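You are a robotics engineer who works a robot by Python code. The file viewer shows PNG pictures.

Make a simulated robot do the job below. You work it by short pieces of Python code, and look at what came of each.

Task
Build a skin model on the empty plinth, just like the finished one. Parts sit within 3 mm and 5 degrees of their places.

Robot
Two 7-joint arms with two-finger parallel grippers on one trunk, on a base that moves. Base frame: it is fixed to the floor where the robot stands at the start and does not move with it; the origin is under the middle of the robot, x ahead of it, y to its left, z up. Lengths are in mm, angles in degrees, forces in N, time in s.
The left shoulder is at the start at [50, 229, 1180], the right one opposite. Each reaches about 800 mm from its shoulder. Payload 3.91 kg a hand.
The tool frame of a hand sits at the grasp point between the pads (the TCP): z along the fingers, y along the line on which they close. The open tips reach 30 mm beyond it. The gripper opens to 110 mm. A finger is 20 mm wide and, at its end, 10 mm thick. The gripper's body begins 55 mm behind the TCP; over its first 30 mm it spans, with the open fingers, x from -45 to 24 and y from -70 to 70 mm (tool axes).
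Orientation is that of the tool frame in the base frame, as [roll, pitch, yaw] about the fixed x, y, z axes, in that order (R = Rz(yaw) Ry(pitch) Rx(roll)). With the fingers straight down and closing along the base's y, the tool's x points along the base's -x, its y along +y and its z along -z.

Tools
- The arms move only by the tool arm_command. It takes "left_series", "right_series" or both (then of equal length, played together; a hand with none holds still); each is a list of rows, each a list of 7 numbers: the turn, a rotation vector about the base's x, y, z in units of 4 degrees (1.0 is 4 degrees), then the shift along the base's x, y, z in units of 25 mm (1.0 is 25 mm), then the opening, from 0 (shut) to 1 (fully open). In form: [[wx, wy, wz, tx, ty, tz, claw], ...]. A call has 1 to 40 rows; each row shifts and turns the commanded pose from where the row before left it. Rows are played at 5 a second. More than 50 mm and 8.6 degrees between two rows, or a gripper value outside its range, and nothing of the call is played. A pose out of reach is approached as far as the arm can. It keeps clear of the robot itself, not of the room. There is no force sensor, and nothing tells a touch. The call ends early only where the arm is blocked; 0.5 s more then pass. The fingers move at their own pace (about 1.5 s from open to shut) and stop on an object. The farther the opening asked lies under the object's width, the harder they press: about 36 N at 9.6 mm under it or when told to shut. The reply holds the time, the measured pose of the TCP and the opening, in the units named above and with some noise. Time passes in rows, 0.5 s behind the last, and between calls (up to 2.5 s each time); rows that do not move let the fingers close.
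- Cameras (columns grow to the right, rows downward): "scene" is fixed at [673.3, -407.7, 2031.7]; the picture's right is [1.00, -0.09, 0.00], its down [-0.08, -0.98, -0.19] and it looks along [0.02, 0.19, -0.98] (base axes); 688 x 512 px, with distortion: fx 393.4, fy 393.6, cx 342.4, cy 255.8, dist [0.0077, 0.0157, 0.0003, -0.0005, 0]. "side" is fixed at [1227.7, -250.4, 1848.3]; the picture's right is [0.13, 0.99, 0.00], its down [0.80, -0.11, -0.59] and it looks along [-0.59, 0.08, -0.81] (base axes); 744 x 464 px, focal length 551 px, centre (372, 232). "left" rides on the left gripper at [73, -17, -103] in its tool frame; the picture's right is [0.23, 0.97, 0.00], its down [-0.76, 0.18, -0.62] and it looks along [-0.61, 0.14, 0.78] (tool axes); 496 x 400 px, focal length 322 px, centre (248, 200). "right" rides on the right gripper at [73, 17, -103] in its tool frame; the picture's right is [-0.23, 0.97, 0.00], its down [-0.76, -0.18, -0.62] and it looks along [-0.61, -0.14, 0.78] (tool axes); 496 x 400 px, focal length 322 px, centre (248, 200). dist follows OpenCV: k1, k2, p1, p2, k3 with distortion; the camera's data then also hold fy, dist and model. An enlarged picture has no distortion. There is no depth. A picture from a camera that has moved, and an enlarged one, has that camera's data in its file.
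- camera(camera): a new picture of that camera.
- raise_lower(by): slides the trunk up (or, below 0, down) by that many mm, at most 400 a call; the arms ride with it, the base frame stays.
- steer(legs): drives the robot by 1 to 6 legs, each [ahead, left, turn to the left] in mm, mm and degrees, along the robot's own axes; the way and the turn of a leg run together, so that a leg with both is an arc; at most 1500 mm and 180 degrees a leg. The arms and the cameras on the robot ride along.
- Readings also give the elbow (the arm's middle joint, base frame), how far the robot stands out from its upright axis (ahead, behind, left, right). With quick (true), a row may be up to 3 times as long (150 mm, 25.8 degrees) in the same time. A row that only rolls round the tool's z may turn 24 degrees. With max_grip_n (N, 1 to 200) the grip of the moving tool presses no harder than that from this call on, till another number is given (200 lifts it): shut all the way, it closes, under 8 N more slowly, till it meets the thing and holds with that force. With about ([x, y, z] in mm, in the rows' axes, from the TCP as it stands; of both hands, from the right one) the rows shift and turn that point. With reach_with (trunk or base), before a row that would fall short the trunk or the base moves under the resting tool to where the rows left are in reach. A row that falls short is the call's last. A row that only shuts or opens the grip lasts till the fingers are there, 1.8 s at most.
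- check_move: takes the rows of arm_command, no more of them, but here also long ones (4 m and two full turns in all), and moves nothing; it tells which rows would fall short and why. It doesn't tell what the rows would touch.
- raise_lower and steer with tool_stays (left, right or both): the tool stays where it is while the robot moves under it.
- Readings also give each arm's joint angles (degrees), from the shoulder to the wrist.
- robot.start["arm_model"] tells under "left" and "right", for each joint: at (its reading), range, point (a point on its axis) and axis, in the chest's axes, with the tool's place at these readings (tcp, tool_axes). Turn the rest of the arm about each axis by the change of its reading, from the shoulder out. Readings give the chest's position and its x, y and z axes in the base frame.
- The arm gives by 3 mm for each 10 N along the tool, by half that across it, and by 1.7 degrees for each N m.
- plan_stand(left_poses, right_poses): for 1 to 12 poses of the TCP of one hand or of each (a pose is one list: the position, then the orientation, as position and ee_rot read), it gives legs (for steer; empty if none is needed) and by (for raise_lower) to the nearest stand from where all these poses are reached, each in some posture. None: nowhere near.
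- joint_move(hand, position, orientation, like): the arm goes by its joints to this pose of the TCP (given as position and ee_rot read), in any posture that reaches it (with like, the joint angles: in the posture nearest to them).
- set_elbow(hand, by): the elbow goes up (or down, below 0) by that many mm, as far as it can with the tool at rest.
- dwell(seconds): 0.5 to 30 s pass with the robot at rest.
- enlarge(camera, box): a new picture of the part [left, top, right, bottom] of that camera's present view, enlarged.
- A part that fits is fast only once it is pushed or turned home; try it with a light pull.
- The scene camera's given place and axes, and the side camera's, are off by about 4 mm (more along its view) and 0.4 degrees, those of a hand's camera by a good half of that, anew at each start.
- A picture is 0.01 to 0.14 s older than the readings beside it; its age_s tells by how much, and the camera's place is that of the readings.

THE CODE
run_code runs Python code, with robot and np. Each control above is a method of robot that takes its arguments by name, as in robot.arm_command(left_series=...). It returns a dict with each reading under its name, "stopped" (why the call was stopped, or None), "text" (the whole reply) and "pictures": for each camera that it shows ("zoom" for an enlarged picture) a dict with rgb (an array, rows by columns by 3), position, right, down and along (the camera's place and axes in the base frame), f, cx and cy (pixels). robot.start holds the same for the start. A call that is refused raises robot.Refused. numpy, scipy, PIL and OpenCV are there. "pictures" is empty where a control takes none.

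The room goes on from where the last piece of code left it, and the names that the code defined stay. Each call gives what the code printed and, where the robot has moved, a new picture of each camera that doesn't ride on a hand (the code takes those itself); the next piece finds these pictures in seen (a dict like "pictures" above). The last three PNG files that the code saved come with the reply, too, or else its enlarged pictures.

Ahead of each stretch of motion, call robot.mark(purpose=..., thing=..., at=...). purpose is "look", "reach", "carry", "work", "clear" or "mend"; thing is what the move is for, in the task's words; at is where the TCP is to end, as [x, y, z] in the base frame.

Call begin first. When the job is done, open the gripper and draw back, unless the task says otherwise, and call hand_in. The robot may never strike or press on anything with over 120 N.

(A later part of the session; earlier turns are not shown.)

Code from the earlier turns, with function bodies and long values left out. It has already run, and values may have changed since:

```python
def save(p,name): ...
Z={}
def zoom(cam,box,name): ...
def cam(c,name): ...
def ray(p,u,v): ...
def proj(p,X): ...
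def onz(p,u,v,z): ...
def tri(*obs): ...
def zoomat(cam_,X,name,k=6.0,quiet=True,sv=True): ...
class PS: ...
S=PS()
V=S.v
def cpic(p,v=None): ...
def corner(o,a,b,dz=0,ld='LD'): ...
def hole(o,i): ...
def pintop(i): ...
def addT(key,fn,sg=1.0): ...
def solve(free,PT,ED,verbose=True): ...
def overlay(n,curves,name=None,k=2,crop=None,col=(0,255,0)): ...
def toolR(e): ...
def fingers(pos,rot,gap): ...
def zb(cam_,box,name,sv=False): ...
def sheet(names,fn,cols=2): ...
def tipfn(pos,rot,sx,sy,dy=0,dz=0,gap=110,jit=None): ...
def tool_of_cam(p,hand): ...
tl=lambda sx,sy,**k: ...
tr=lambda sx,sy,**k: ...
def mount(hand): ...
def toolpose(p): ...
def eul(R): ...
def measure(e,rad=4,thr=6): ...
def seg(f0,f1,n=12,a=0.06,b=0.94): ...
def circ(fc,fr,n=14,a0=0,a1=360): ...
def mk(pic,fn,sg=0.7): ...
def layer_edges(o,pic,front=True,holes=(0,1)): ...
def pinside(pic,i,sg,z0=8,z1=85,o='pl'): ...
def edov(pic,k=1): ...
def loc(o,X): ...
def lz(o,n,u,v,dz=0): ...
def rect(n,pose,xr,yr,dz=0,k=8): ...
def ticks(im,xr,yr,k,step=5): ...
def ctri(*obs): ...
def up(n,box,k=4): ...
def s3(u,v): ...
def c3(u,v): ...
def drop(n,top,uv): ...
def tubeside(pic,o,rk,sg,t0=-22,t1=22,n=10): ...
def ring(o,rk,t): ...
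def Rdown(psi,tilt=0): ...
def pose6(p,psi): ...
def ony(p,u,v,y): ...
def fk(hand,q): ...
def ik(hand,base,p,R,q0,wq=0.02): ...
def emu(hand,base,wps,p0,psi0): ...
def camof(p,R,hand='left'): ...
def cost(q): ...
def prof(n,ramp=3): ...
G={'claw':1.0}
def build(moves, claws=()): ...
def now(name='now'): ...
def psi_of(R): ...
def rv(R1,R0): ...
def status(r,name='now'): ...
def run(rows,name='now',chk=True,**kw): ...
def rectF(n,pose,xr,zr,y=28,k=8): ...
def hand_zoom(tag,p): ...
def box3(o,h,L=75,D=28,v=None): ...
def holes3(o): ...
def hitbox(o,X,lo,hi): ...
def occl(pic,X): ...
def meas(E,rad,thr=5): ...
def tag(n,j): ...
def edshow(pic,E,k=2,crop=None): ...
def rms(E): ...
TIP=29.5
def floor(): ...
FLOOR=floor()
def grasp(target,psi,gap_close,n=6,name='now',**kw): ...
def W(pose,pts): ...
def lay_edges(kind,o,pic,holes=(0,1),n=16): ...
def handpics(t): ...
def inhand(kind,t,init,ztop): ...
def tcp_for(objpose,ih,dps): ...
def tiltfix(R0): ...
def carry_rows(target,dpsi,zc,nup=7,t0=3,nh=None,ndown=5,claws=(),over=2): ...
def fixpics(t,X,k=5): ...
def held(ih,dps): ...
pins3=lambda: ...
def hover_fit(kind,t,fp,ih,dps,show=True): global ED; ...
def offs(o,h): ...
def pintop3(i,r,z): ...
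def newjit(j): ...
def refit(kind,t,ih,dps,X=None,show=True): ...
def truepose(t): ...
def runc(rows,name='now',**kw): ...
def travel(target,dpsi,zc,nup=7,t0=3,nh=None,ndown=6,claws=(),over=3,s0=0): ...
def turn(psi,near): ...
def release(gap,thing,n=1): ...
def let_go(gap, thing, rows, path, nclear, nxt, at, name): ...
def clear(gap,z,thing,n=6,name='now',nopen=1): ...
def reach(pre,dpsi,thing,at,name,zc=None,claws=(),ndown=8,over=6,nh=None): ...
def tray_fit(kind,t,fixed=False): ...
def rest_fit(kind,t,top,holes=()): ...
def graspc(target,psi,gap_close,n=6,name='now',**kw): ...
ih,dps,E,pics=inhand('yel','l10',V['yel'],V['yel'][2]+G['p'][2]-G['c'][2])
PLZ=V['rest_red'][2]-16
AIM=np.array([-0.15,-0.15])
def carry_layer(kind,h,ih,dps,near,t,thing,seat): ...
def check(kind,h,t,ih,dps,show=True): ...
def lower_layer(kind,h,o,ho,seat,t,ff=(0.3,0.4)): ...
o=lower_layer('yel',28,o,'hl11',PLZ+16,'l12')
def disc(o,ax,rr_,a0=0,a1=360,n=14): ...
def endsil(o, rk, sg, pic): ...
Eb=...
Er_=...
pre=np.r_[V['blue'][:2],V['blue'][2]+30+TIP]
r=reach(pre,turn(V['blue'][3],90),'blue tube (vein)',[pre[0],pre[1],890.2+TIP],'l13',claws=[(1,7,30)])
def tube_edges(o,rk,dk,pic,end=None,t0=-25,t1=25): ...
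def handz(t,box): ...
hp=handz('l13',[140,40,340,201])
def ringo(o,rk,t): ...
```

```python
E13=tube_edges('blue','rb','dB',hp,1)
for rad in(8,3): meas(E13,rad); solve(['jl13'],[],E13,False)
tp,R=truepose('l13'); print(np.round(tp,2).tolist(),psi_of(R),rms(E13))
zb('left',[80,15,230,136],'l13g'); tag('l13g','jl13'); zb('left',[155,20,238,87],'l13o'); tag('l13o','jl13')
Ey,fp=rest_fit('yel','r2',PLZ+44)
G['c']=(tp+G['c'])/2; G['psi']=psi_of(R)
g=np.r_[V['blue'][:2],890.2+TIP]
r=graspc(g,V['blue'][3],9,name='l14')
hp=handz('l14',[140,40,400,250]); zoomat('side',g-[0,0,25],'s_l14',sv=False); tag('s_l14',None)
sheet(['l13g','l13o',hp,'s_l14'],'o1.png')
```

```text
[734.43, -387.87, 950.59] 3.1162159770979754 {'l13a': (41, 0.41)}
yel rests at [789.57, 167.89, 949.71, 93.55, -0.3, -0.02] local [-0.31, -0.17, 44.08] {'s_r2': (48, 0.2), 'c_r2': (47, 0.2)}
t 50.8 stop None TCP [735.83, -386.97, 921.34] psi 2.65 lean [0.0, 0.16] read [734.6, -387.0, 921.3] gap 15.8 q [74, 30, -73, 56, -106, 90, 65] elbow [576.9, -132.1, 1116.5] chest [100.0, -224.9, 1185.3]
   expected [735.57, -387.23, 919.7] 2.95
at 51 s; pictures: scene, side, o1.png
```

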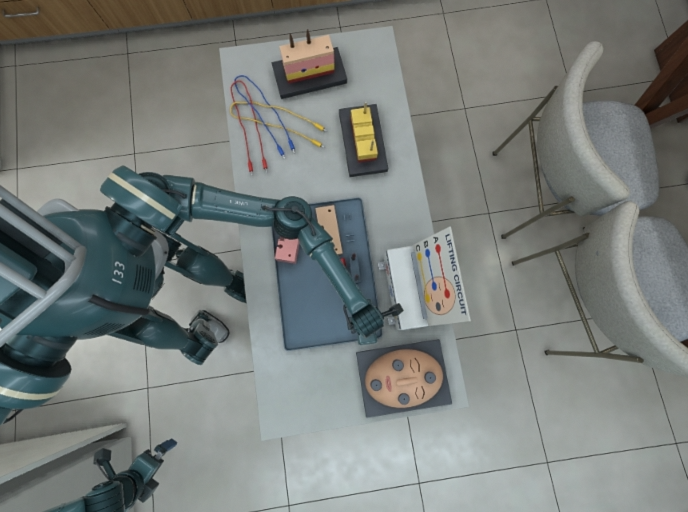

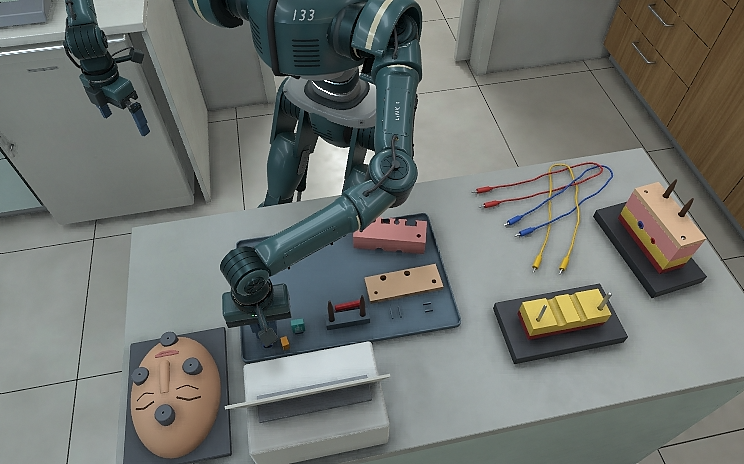

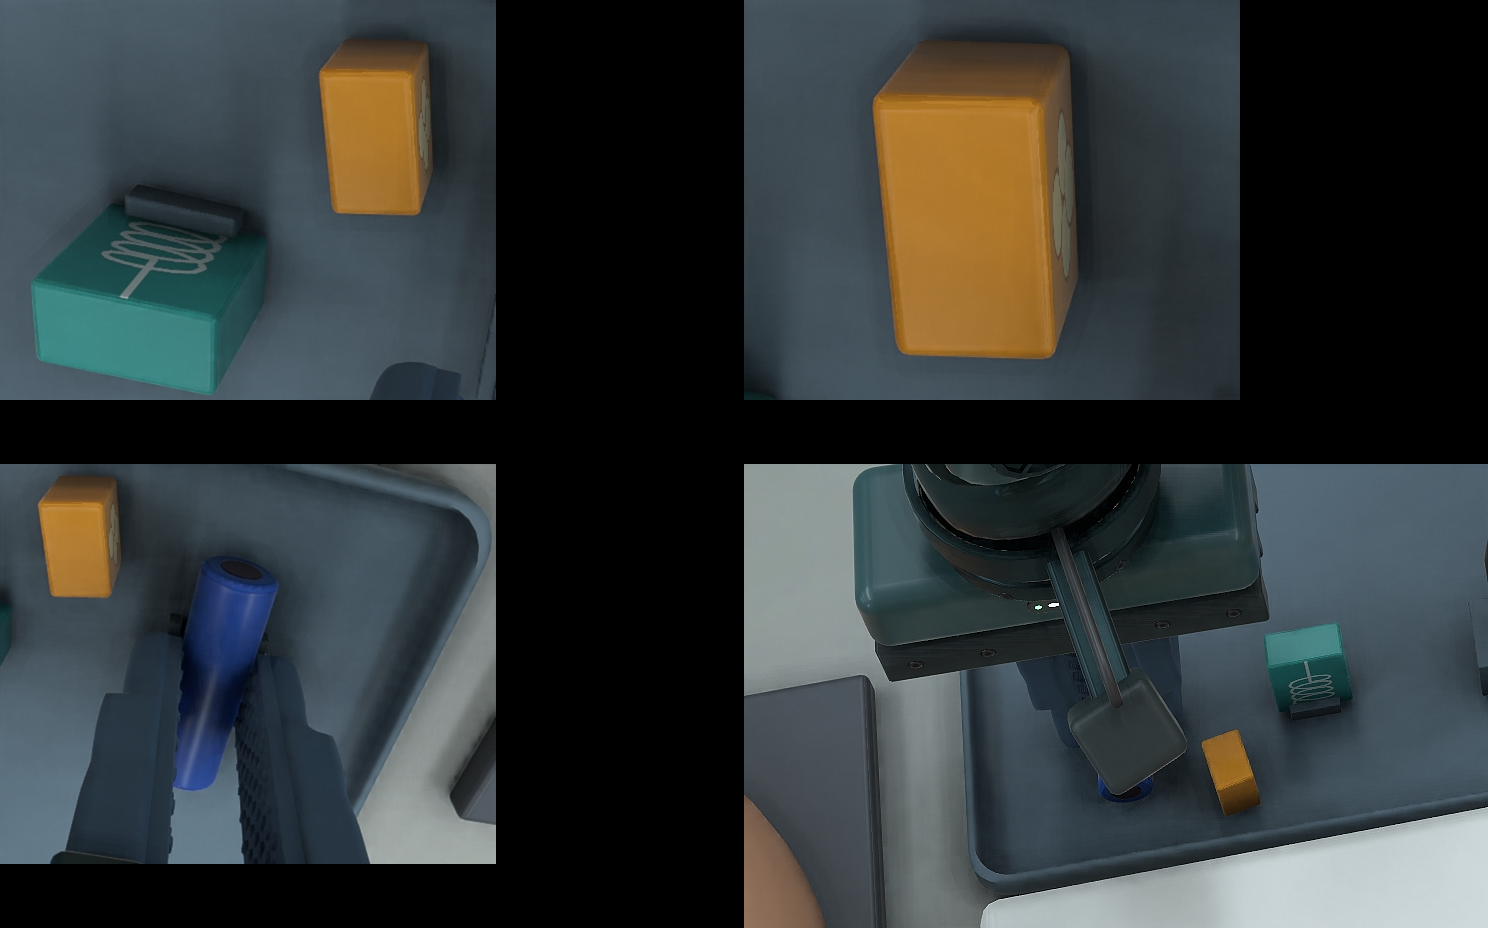

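```python
V['rb'][0]=8.5
S.add('hl14',np.r_[V['blue'],0,0],[3,3,3,2,.01,1])
zb('left',[200,70,324,170],'l14b'); tag('l14b','jl14')
def farend(o,rk,pic,sg=-1):
    return disc(o,lambda v:sg*27.3,lambda v:v[rk][0]-0.3,70,125,8)
E14=tube_edges('hl14','rb','dB','l14a',1)+tube_edges('hl14','rb','dB','l14b',1,12,26)+[mk('l14a',farend('hl14','rb','l14a'))]
for rad in(6,3): meas(E14,rad); solve(['hl14'],[],E14,rad==3)
print(rms(E14),'in hand',G['R'].T@(V['hl14'][:3]-G['p']))
newjit('jl13'); E13=tube_edges('blue','rb','dB','l13a',1)+[mk('l13a',farend('blue','rb','l13a'))]
for rad in(8,3): meas(E13,rad); solve(['jl13'],[],E13,False)
print(truepose('l13')[0],rms(E13))
sheet([edshow('l14a',E14,2),edshow('l14b',E14,2)],'o1.png')
```

```text
hl14 [736.1, -386.75, 893.0, 1.89, 0.0, -0.7] +- [0.07, 0.05, 0.15, 0.11, 0.01, 0.18]
cost 5.6 n 85
{'l14a': (31, 0.32), 'l14b': (42, 0.24)} in hand [ 0.3 -0.1 28.3]
[ 734.9 -387.7  952.2] {'l13a': (49, 0.29)}
at 51 s; pictures: o1.png
```

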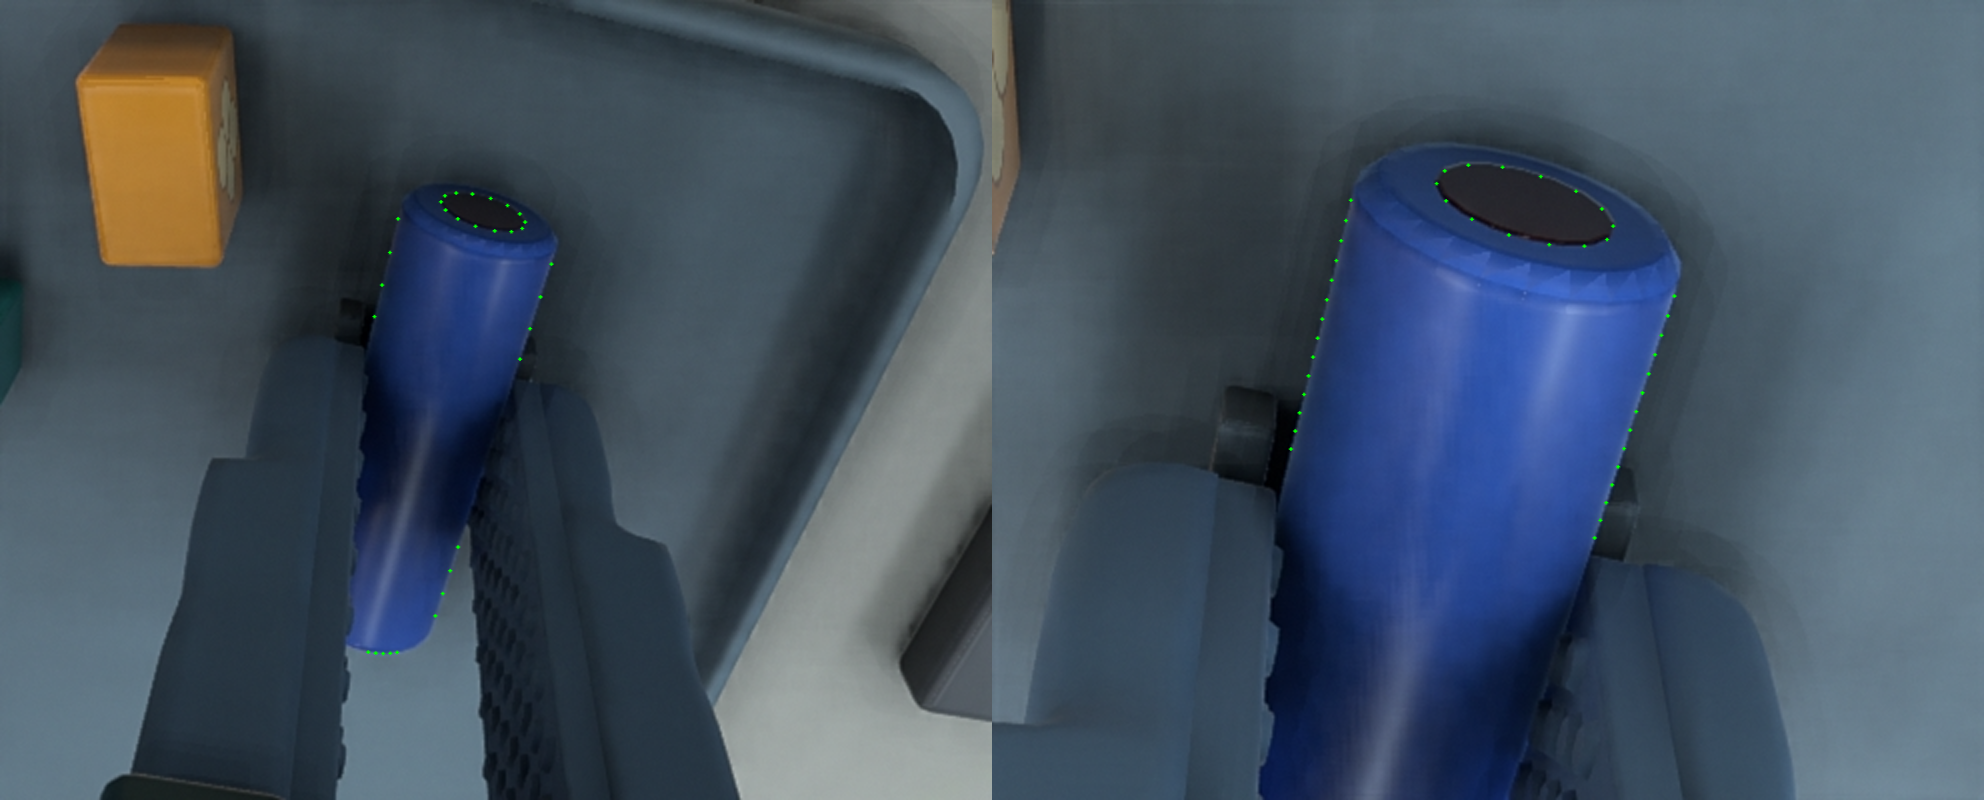

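```python
G['c']=np.array([735.4,-387.2,920.9]); G['psi']=2.75
def tube_inhand(t,rk,dk,ih0,dps0=0,end=1,far=True):
    o='h'+t; newjit('j'+t)
    for sfx,box in(('a',[140,40,400,250]),('b',[200,70,324,170])): zb('left',box,t+sfx); tag(t+sfx,'j'+t)
    S.add(o,np.r_[G['p']+G['R']@ih0,psi_of(G['R'])+dps0,0,0],[3,3,3,2,.01,1])
    E=tube_edges(o,rk,dk,t+'a',end)+tube_edges(o,rk,dk,t+'b',end,12,26)+([mk(t+'a',farend(o,rk,t+'a'))] if far else [])
    for rad in(7,3): meas(E,rad); solve([o],[],E,False)
    ih=G['R'].T@(V[o][:3]-G['p']); dps=(V[o][3]-psi_of(G['R'])+180)%360-180
    print('in hand',np.round(ih,2).tolist(),round(dps,2),'pitch',round(V[o][5],2),rms(E)); return ih,dps,E
YEL=V['rest_yel'][:4].copy()
seatB=W(YEL,[-20,0,0])
robot.mark(purpose='carry',thing='blue tube into the wide groove of the yellow layer',at=[float(seatB[0]),float(seatB[1]),float(seatB[2]+30.3)])
r=runc(build([(0,6,[0,0,55],None)]),'l15')
ih,dps,E=tube_inhand('l15','rb','dB',np.array([.3,-.1,28.3]))
```

```text
t 52.5 stop None TCP [736.32, -385.36, 975.63] psi 2.53 lean [0.08, 0.2] read [736.1, -386.0, 976.6] gap 15.8 q [79, 31, -72, 58, -105, 96, 66] elbow [585.2, -126.1, 1141.0] chest [100.1, -224.9, 1185.3]
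   expected [735.4, -387.2, 975.9] 2.75
in hand [-0.38, 0.04, 29.78] -0.81 pitch 0.05 {'l15a': (31, 0.48), 'l15b': (40, 0.6)}
at 52 s; pictures: scene, side, 221_zoom.png, 222_zoom.png
```

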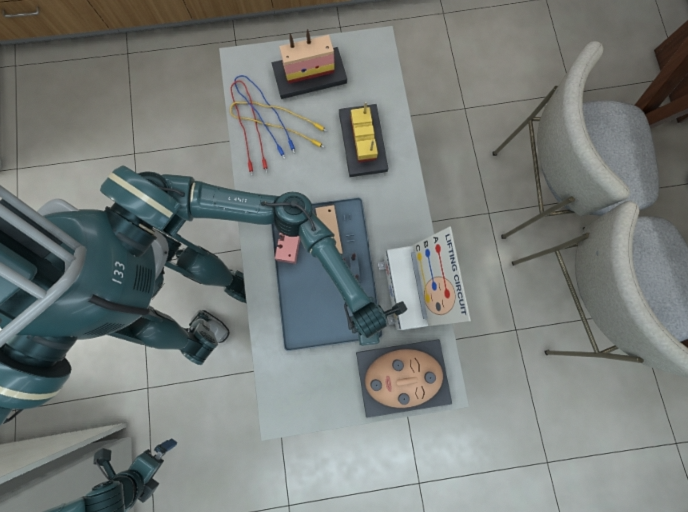

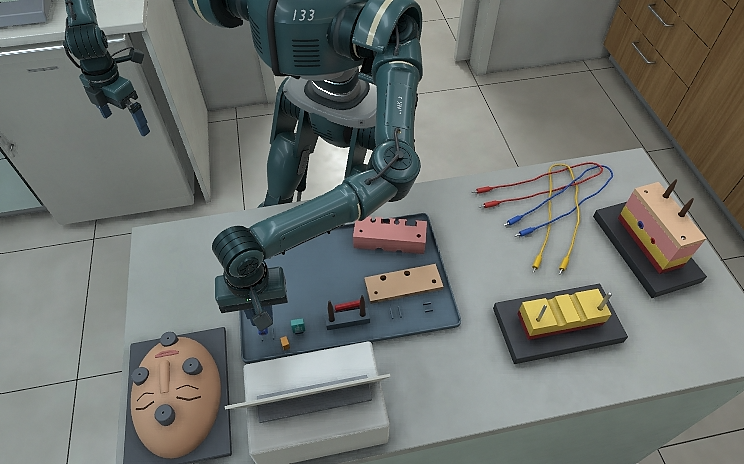

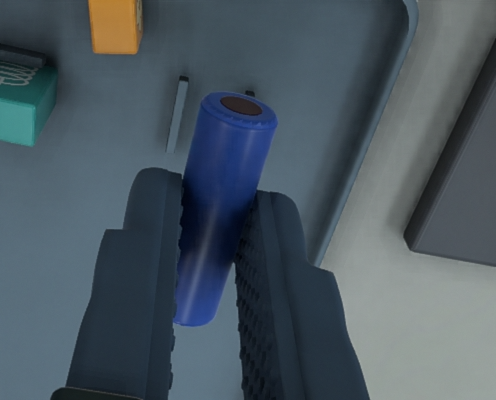

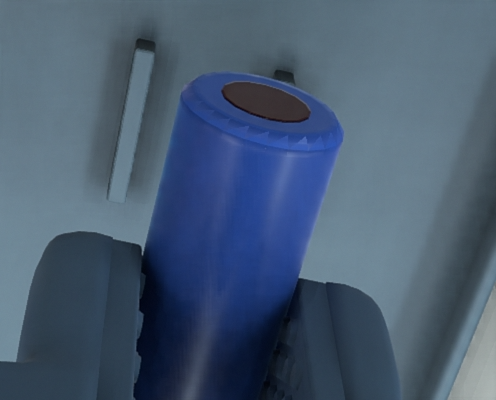

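```python
ih=np.array([0.,0,28.9]); dps=-0.6
G['c']=np.array([735.9,-386.2,976.0]); G['psi']=2.6
psiT=YEL[3]-90-dps
hov=seatB+[0,0,ih[2]+14]
rows,path=travel(hov,turn(psiT,0),1052,nup=6,t0=0,ndown=7,over=1); print(path[-10:])
r=runc(rows,'l16')
def groove_edges(o,pic,xs):
    return [mk(pic,seg(lambda v,x=x:W(v[o],[x,-28,0]),lambda v,x=x:W(v[o],[x,28,0]),8)) for x in xs]
def tubeocc(E,o,rk):
    for e in E:
        X=e['fn'](V); c=loc(V[o][:4],cpic(Z[e['pic']])['position']); Xl=loc(V[o][:4],X); r_=V[rk][0]+1
        e['ok']&=~hitbox(c,Xl,[-29,-r_,-r_],[29,r_,r_])
def tube_hover(t,rk,dk,ih,dps,gx,extra=()):
    o='h'+t; j=newjit('j'+t)
    for sfx,box in(('a',[120,20,400,246]),('b',[200,70,324,170])): zb('left',box,t+sfx); tag(t+sfx,j)
    fp=fixpics(t,np.r_[W(YEL,[gx,0,8])],k=6)
    S.add(o,np.r_[G['p']+G['R']@ih,psi_of(G['R'])+dps,0,0],[2,2,1.5,1,.01,.6]); V['yl']=V['rest_yel'].copy()
    Et=tube_edges(o,rk,dk,t+'a',1)+tube_edges(o,rk,dk,t+'b',1,12,26)+[mk(t+'a',farend(o,rk,t+'a'))]+tube_edges(o,rk,dk,fp[0],1,14,26)
    Ey=lay_edges('yel','yl',t+'a',())+groove_edges('yl',t+'a',(29.1,14.9,-10.9,-29.1))
    for rad in(7,3,2.5):
        meas(Et+Ey,rad); tubeocc(Ey,o,rk)
        for oo,rr_ in extra: tubeocc(Ey,oo,rr_)
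        solve([o,j],[],Et+Ey,False)
    l=loc(YEL,V[o][:3]); print('tube in yellow frame',np.round(l,2).tolist(),'yaw err',round((V[o][3]-(YEL[3]-90)+180)%360-180,2),'pitch',round(V[o][5],2),rms(Et+Ey))
    tp,R=truepose(t); print('true TCP',np.round(tp,2).tolist(),'in hand',np.round(R.T@(V[o][:3]-tp),2).tolist())
    sheet([edshow(p,Et+Ey,1) for p in fp+[t+'a',t+'b']],'o1.png'); return l,tp,R
l,tp,R=tube_hover('l16','rb','dB',ih,dps,-20)
```

```text
[[ 784.4   85.6 1052. ]
 [ 788.   120.9 1052. ]
 [ 790.3  143.  1052. ]
 [ 790.8  147.9 1050.2]
 [ 790.8  147.9 1042.1]
 [ 790.8  147.9 1029.1]
 [ 790.8  147.9 1015.5]
 [ 790.8  147.9 1002.5]
 [ 790.8  147.9  994.4]
 [ 790.8  147.9  992.6]]
t 57.5 stop None TCP [790.71, 145.61, 992.96] psi 4.58 lean [0.03, -0.01] read [789.3, 146.9, 992.5] gap 15.8 q [67, 89, -67, 56, -90, 90, 10] elbow [491.8, 156.0, 1185.0] chest [100.1, -224.9, 1185.3]
   expected [790.8, 147.93, 992.61] 4.15
tube in yellow frame [-21.16, 0.59, 13.72] yaw err 0.54 pitch -0.46 {'l16a': (70, 0.33), 'l16b': (41, 0.58), 's_l16': (42, 0.21)}
true TCP [790.15, 146.63, 992.19] in hand [0.14, -0.01, 28.76]
at 57 s; pictures: scene, side, o1.png
```

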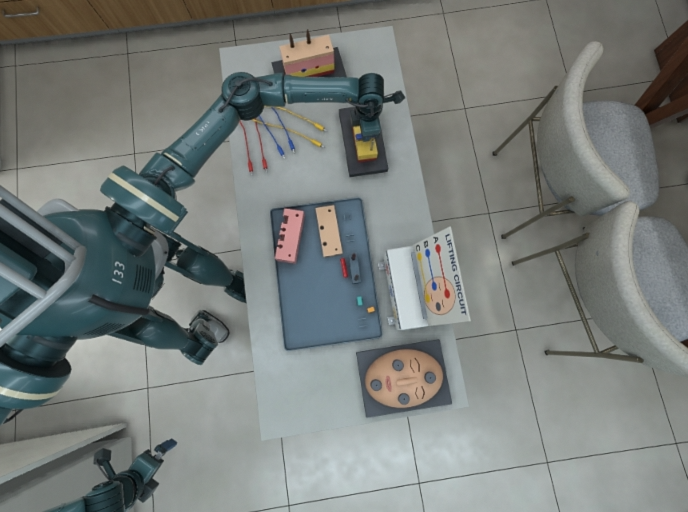

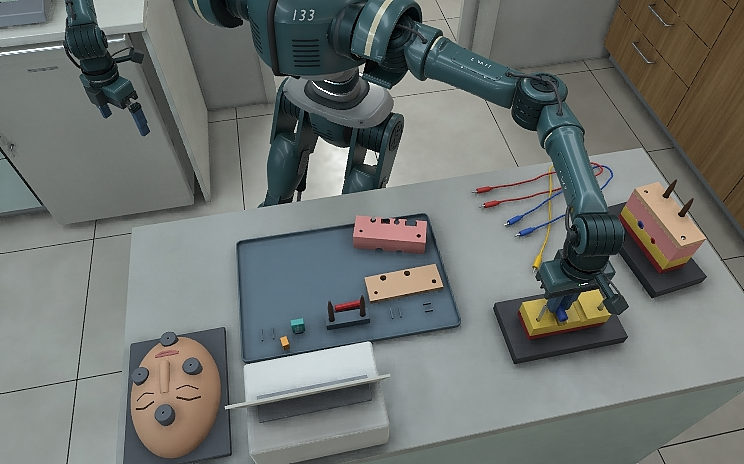

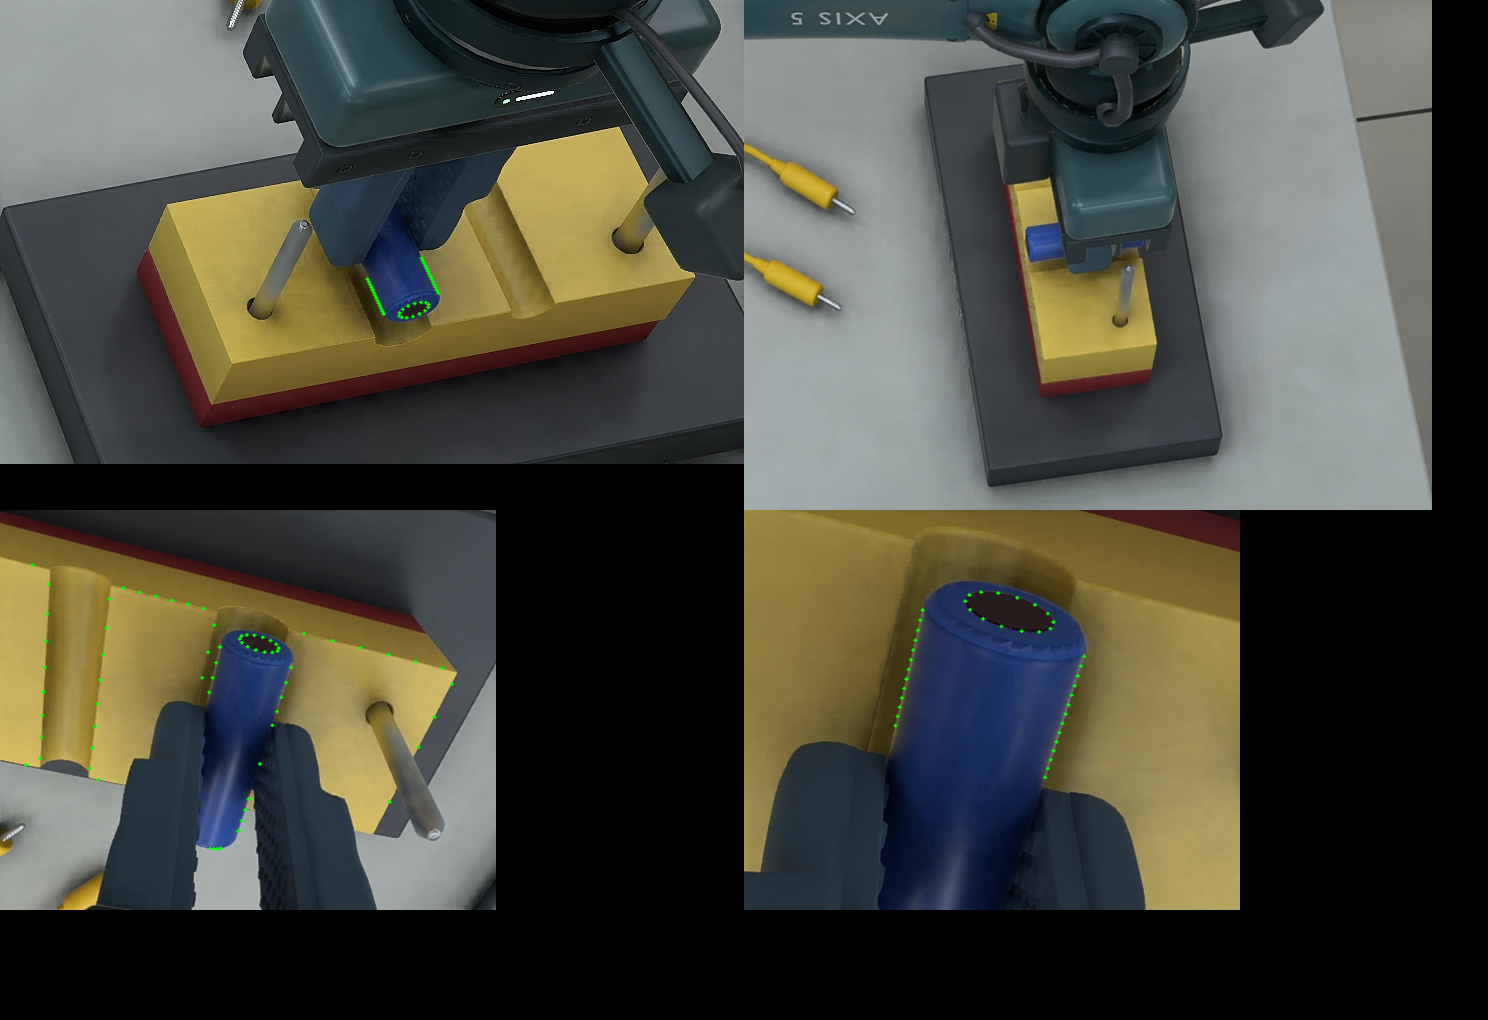

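```python
G['c'],G['psi']=tp,psi_of(R)
d=W(YEL,[-20,0,0])-W(YEL,[l[0],l[1],0]); dz=YEL[2]+0.6+29.7-tp[2]
r=runc(build([(0,3,[d[0],d[1],0],[0,0,-0.4]),(0,6,[0,0,dz],None)]),'l17')
l,tp,R=tube_hover('l17','rb','dB',np.array([.14,0,28.76]),dps,-20)
```

```text
t 59.0 stop None TCP [791.28, 147.58, 981.67] psi 4.04 lean [0.02, -0.01] read [790.3, 148.8, 982.1] gap 15.8 q [65, 89, -68, 56, -89, 88, 9] elbow [491.4, 156.2, 1182.8] chest [100.0, -224.9, 1185.3]
   expected [790.67, 147.83, 980.01] 4.16
tube in yellow frame [-20.29, 0.68, 1.38] yaw err 0.07 pitch -0.34 {'l17a': (66, 0.37), 'l17b': (39, 0.5), 's_l17': (42, 0.58)}
true TCP [790.09, 147.56, 980.06] in hand [0.06, 0.01, 28.97]
at 59 s; pictures: scene, side, o1.png
```

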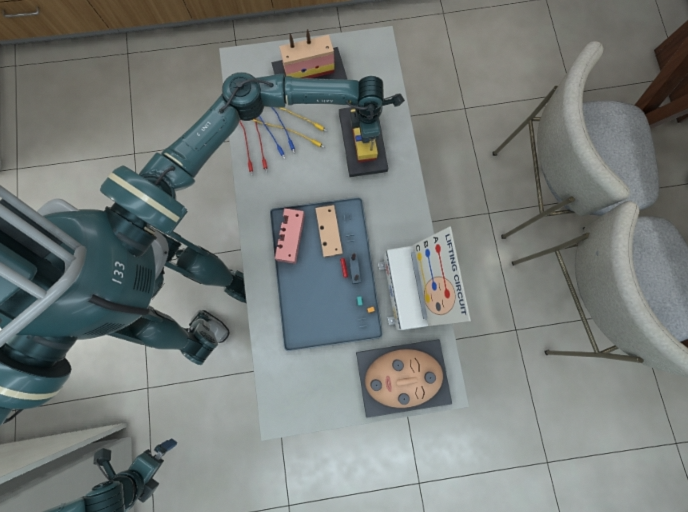

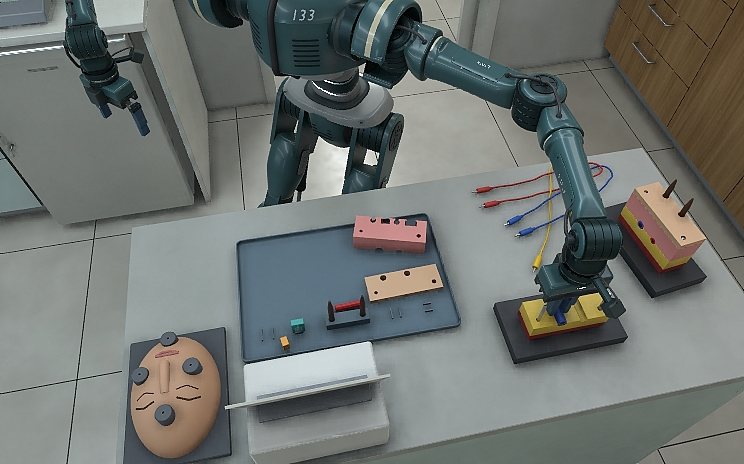

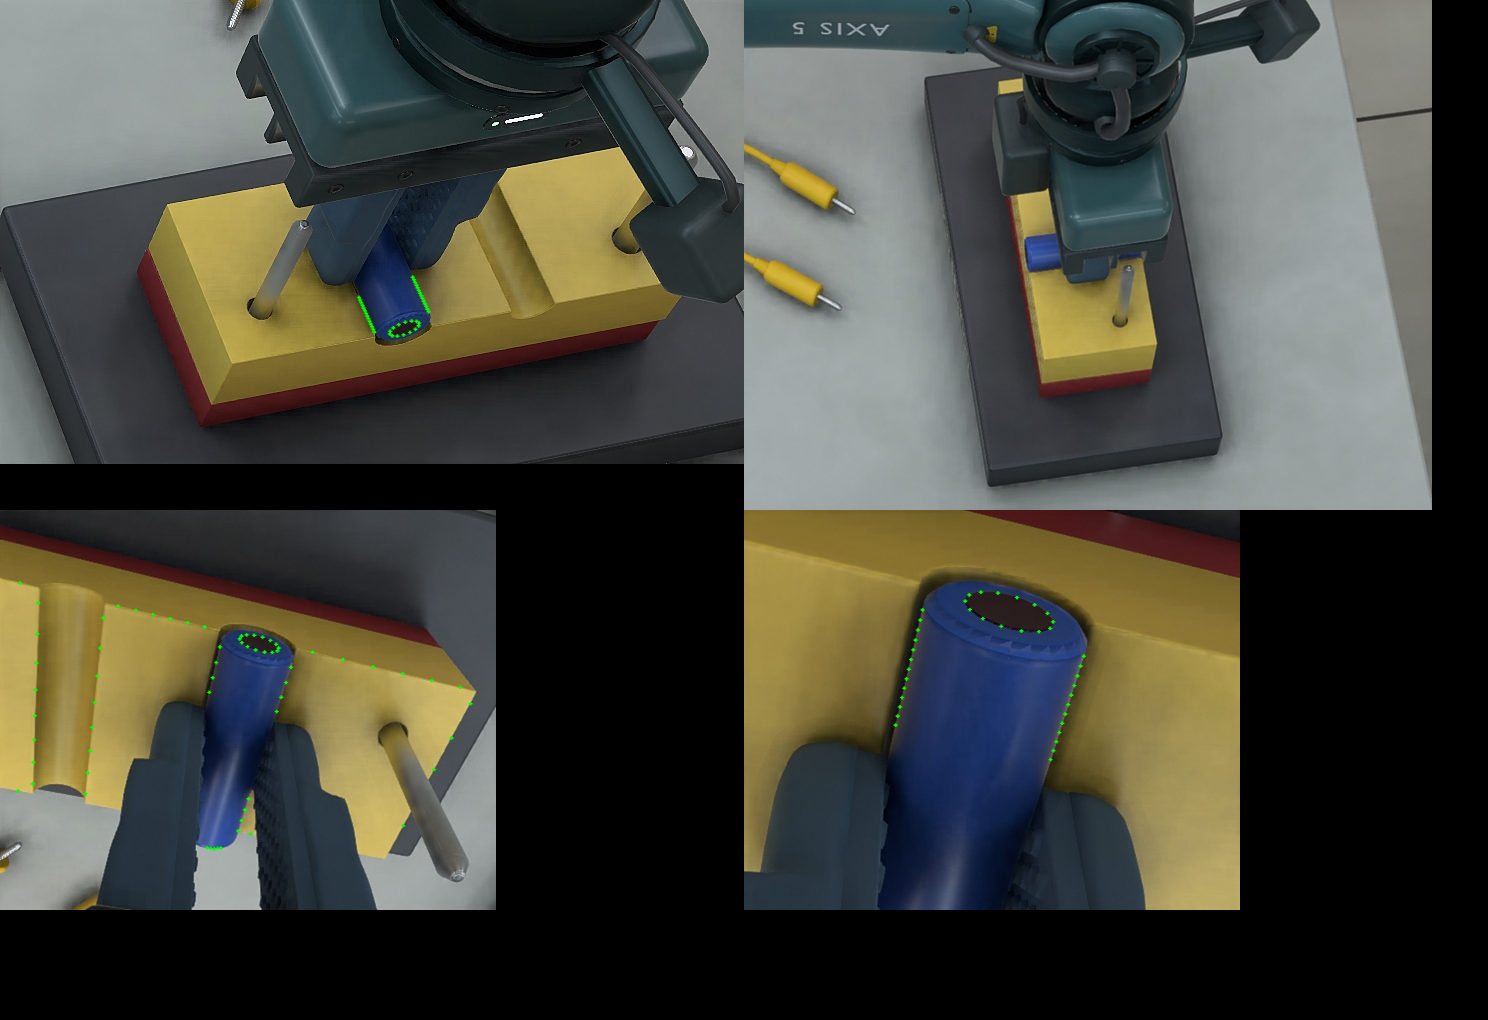

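```python
G['c'],G['psi']=tp,psi_of(R)
r=clear(24,1050,'blue tube',n=5,nopen=2)
V['rr'][0]=6.5
gR=W(V['redt'],[-1,2,0]); pre=np.r_[gR[:2],V['redt'][2]+28+TIP]
r=reach(pre,turn(V['redt'][3]-90,0),'red tube (artery)',[pre[0],pre[1],887.5+TIP],'l18',claws=[(1,7,62)],ndown=8,over=3)
hp=handz('l18',[110,20,390,246])
hairs3=[np.array([[725.9,-202,884],[725.9,-202,972]]),np.array([[729.3,-262,884],[729.3,-262,972]])]
overlay(hp,[ringo('redt','rr',t) for t in(-28,28)]+box3('tan',12)+hairs3,'o1.png'); save(Z['l18'],'o2.png')
```

```text
t 61.0 stop None TCP [791.6, 148.69, 1049.91] psi 4.08 lean [0.08, -0.03] read [790.5, 148.2, 1049.8] gap 23.9 q [73, 88, -59, 54, -99, 101, 8] elbow [494.8, 149.4, 1185.6] chest [100.0, -224.9, 1185.3]
   expected [790.09, 147.56, 1050.0] 4.06
t 65.0 stop None TCP [697.28, -226.86, 947.17] psi 5.73 lean [0.14, 0.14] read [695.7, -225.5, 946.5] gap 61.7 q [66, 62, -67, 94, -101, 93, 73] elbow [562.1, 45.0, 1125.4] chest [100.9, -224.0, 1181.2]
   expected [695.36, -226.67, 947.67] 5.88
at 65 s; pictures: scene, side, o1.png, o2.png
```

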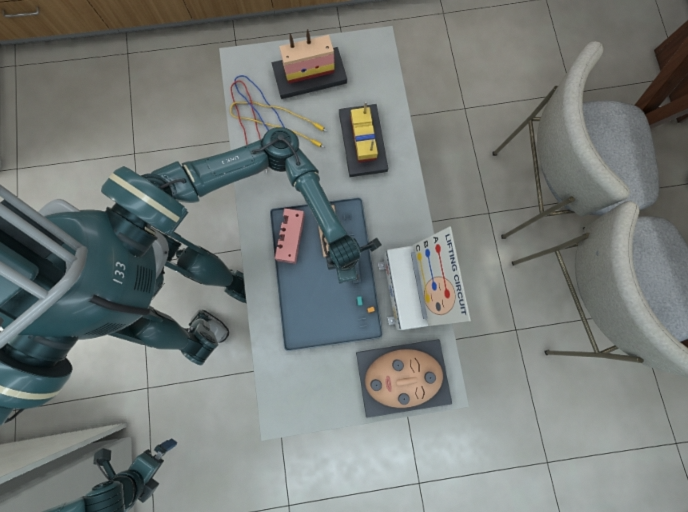

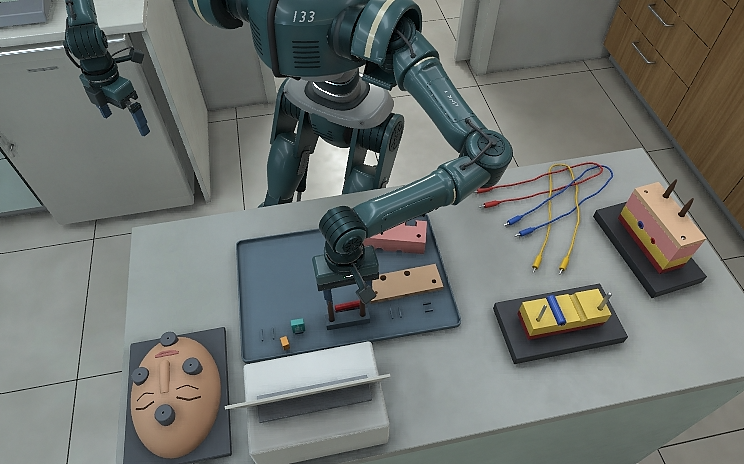

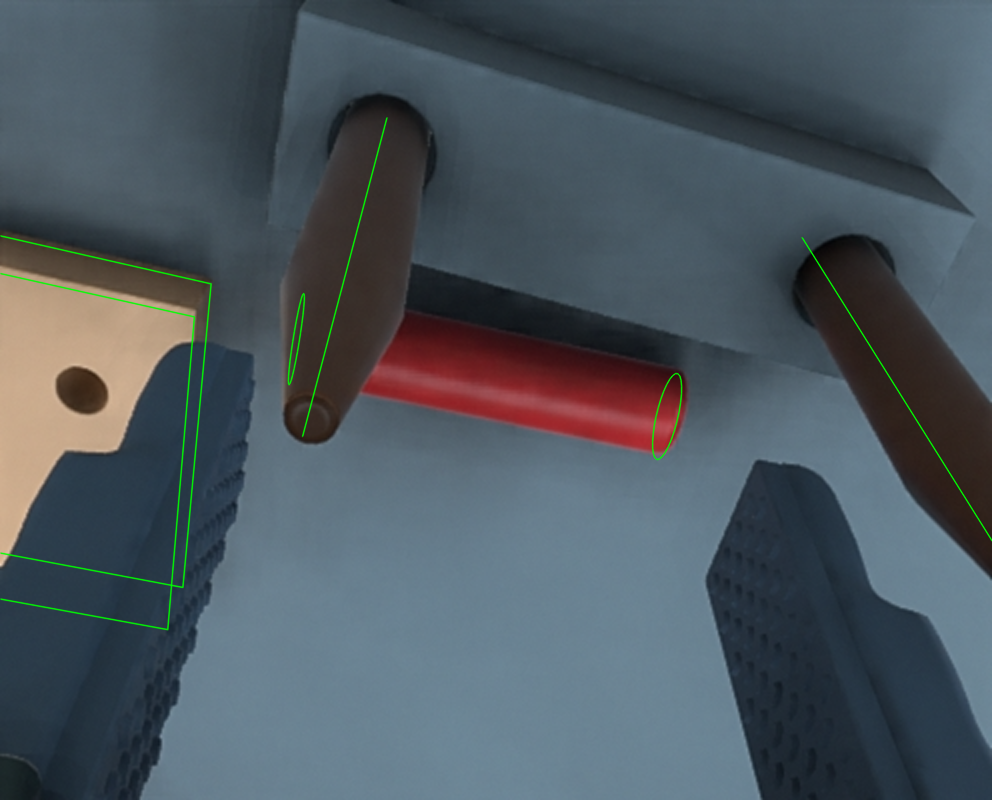

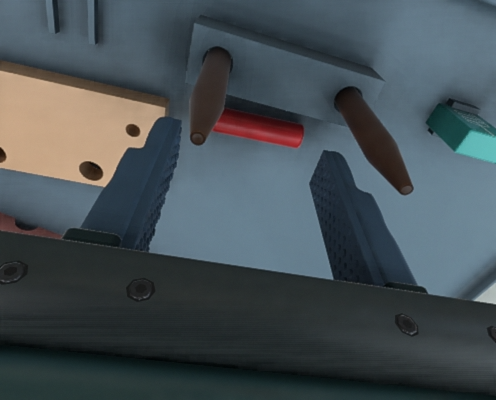

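```python
zb('left',[0,40,200,201],'l18b'); tag('l18b','jl18')
E18=lay_edges('tan','tan','l18b',(1,))+[mk('l18a',tubeside('l18a','redt','rr',sg,-26,8,10)) for sg in(-1,1)]+[mk('l18a',disc('redt',lambda v:-27.3,lambda v:6.2,60,130,8))]
for rad in(8,3): meas(E18,rad); solve(['jl18'],[],E18,False)
tp,R=truepose('l18'); print(np.round(tp,2).tolist(),psi_of(R),rms(E18))
sheet([edshow('l18a',E18,1),edshow('l18b',E18,1)],'o1.png')
X,e=ctri(('l18',198.5,139),('s6_hair',210+705/3,130+(784-720)/3),('c_small',240+(1166-870)/3,30+(777-720)/3)); print('hairA tip',X,e); HA=X
X,e=ctri(('l18',408,190),('s6_hair',210+117/3,130+(882-720)/3),('c_small',240+(1218-870)/3,30+(1145-720)/3)); print('hairB tip',X,e); HB=X
gR=W(V['redt'],[-1,2,0]); gR[2]=887.7+TIP; Rg=Rdown(V['redt'][3]-90)
for n,X in(('hairA',HA),('hairB',HB),('tan corner',corner('tan',-1,-1)(V)),('tube +end',W(V['redt'],[28,0,0])),('tube -end',W(V['redt'],[-28,0,0]))): print(n,Rg.T@(X-gR))
fp=fixpics('r3',seatB,k=6); S.add('rest_blue',[*seatB[:2],seatB[2]-.6,YEL[3]-90],[2,2,.5,1])
Eb=tube_edges('rest_blue','rb','dB',fp[0],1)+tube_edges('rest_blue','rb','dB',fp[1])
for e in Eb: Z[e['pic']].pop('tool',None)
for rad in(3,2): meas(Eb,rad); solve(['rest_blue'],[],Eb,False)
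print('blue in yellow',loc(YEL,V['rest_blue'][:3]),V['rest_blue'][3]-YEL[3]+90,rms(Eb))
```

```text
[696.0, -225.88, 946.59] 5.734637122427768 {'l18b': (17, 0.83), 'l18a': (28, 0.47)}
hairA tip [ 726.2 -202.3  971.1] [0.7, 0.5, 0.3]
hairB tip [ 729.7 -262.6  972. ] [1.0, 0.3, 0.7]
hairA [ 33.1 -21.1 -53.9]
hairB [ 30.5  39.2 -54.8]
tan corner [  4.8 -42.6  21.3]
tube +end [  2. -29.  27.]
tube -end [ 2. 27. 27.]
blue in yellow [-19.8   0.8  -0.9] -0.5570291729323884 {'s_r3': (40, 0.98), 'c_r3': (28, 1.05)}
at 65 s; pictures: o1.png
```

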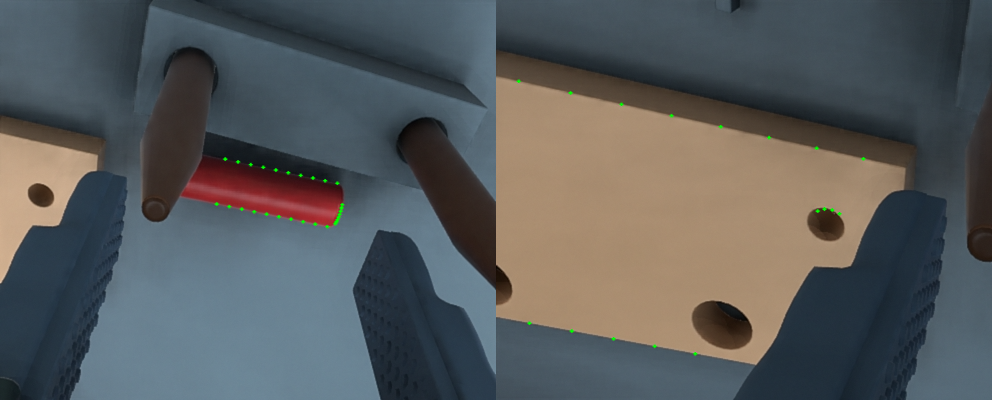

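```python
G['c'],G['psi']=tp,psi_of(R)
r=graspc(gR,V['redt'][3]-90,47,n=7,name='l19')
hp=handz('l19',[110,20,390,246])
overlay(hp,[ringo('redt','rr',t) for t in(-28,28)]+box3('tan',12),'o1.png'); save(Z['l19'],'o2.png')
```

```text
t 67.3 stop None TCP [695.52, -227.84, 919.48] psi 6.18 lean [0.28, 0.18] read [695.1, -226.4, 917.8] gap 54.9 q [64, 62, -68, 93, -102, 90, 73] elbow [560.5, 43.5, 1116.5] chest [100.9, -224.0, 1181.2]
   expected [695.36, -226.67, 917.2] 5.88
at 67 s; pictures: scene, side, o1.png, o2.png
```

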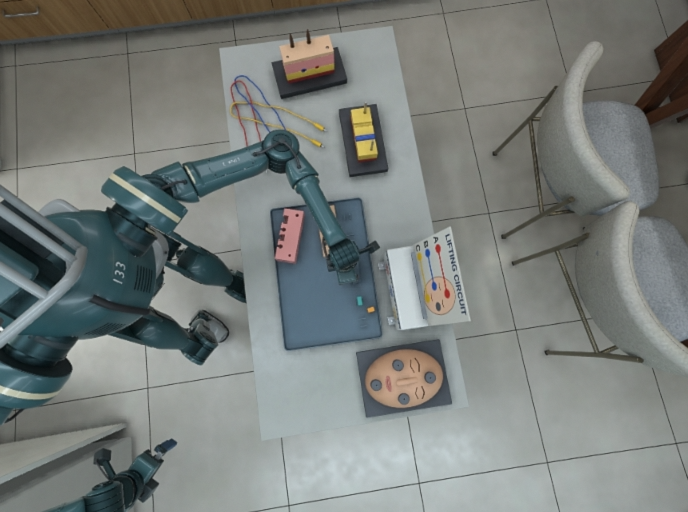

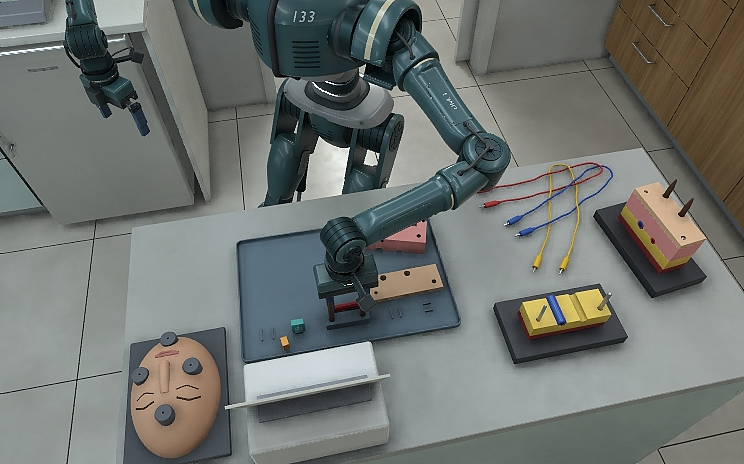

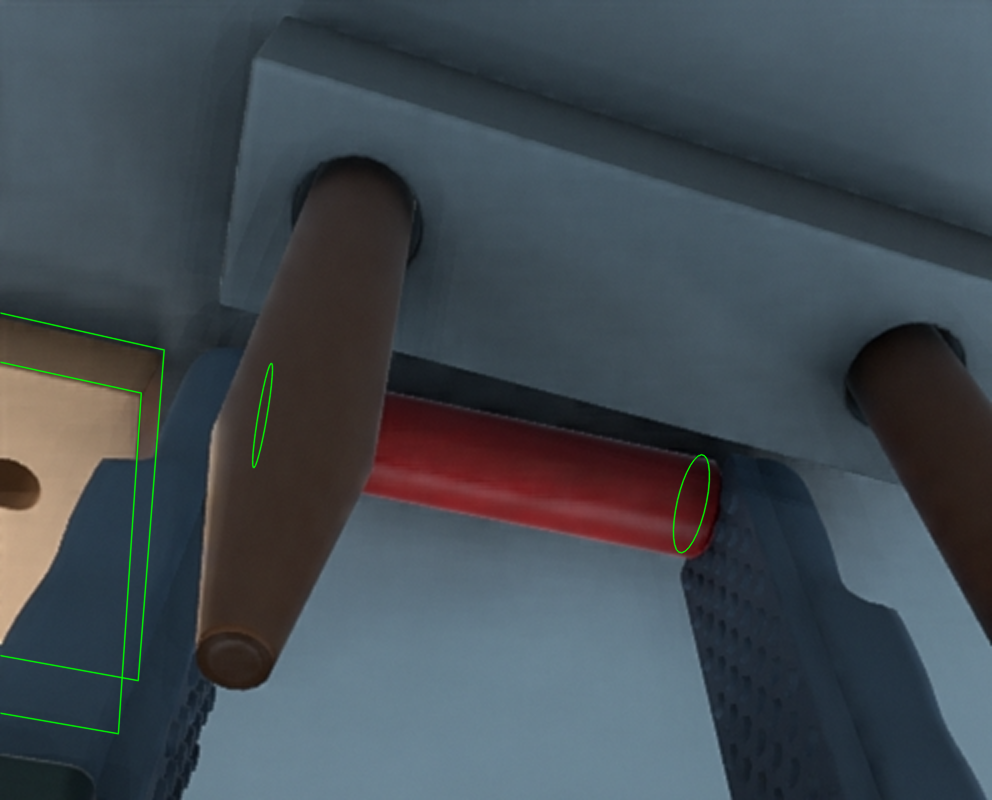

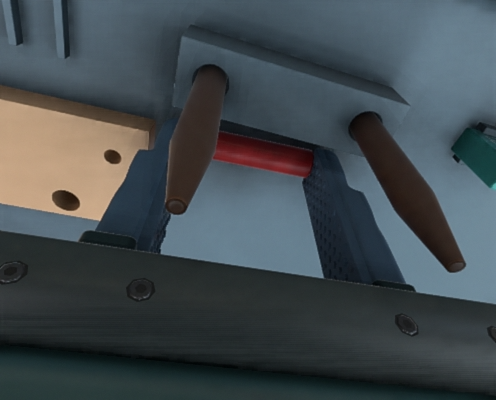

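```python
ih=np.array([2.0,0,27.3]); seatR=W(YEL,[22,0,0])
hov=seatR+[0,0,13]-Rdown(YEL[3])@ih
rows,path=travel(hov,turn(YEL[3],90),1052,nup=7,t0=5,ndown=7,over=1); print(path[3:9],path[-9:])
robot.mark(purpose='carry',thing='red tube into the narrow groove of the yellow layer',at=[float(hov[0]),float(hov[1]),float(hov[2]-13)])
r=runc(rows,'l20')
def tube_hover2(t,ih):
    o='h'+t; j=newjit('j'+t)
    for sfx,box in(('a',[110,0,400,234]),('b',[190,90,340,211])): zb('left',box,t+sfx); tag(t+sfx,j)
    fp=fixpics(t,np.r_[W(YEL,[22,0,8])],k=6)
    c0=G['p']+G['R']@ih
    S.add(o,np.r_[c0,psi_of(G['R'])-90,0,0],[1.5,1.5,1,1,.01,.6])
    Et=tube_edges(o,'rr','dR',t+'b',None,-24,24)+tube_edges(o,'rr','dR',fp[0],None,-24,24)+tube_edges(o,'rr','dR',fp[1],None,-24,24)
    Ey=lay_edges('yel','yl',t+'a',())+groove_edges('yl',t+'a',(29.1,14.9))
    for rad in(7,3,2.5):
        meas(Et+Ey,rad); tubeocc(Ey,o,'rr'); tubeocc(Ey,'rest_blue','rb')
        solve([o,j],[],Et+Ey,False)
    l=loc(YEL,V[o][:3]); tp,R=truepose(t); l[1]=loc(YEL,tp+R@ih)[1]
    print('tube in yellow frame',np.round(l,2).tolist(),'yaw err',round((V[o][3]-(YEL[3]-90)+180)%360-180,2),'pitch',round(V[o][5],2),rms(Et+Ey))
    print('true TCP',np.round(tp,2).tolist(),round(psi_of(R),2),'in hand',np.round(R.T@(V[o][:3]-tp),2).tolist())
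    sheet([edshow(p,Et+Ey,1) for p in fp+[t+'a',t+'b']],'o1.png'); return l,tp,R
l,tp,R=tube_hover2('l20',ih)
```

```text
[[ 695.4 -226.7 1000.1]
 [ 695.4 -226.7 1029.5]
 [ 696.4 -221.9 1047.9]
 [ 701.3 -200.1 1052. ]
 [ 709.1 -165.5 1052. ]
 [ 717.3 -129.  1052. ]] [[ 782.4  161.3 1052. ]
 [ 787.3  183.  1052. ]
 [ 788.3  187.8 1050.1]
 [ 788.3  187.8 1041.7]
 [ 788.3  187.8 1028.1]
 [ 788.3  187.8 1013.9]
 [ 788.3  187.8 1000.4]
 [ 788.3  187.8  991.9]
 [ 788.3  187.8  990. ]]
t 72.6 stop None TCP [788.83, 185.96, 991.14] psi 93.53 lean [-0.13, 0.01] read [789.0, 187.0, 991.7] gap 54.9 q [60, 89, -60, 48, -90, 90, 91] elbow [490.1, 152.5, 1183.0] chest [99.4, -224.4, 1185.8]
   expected [788.33, 187.85, 990.01] 93.55
tube in yellow frame [20.8, -0.4, 13.43] yaw err -0.1 pitch -0.33 {'l20b': (28, 1.06), 's_l20': (16, 0.66), 'c_l20': (17, 0.56), 'l20a': (27, 0.28)}
true TCP [788.85, 186.84, 991.33] 93.51 in hand [1.82, -0.06, 28.19]
at 73 s; pictures: scene, side, o1.png
```

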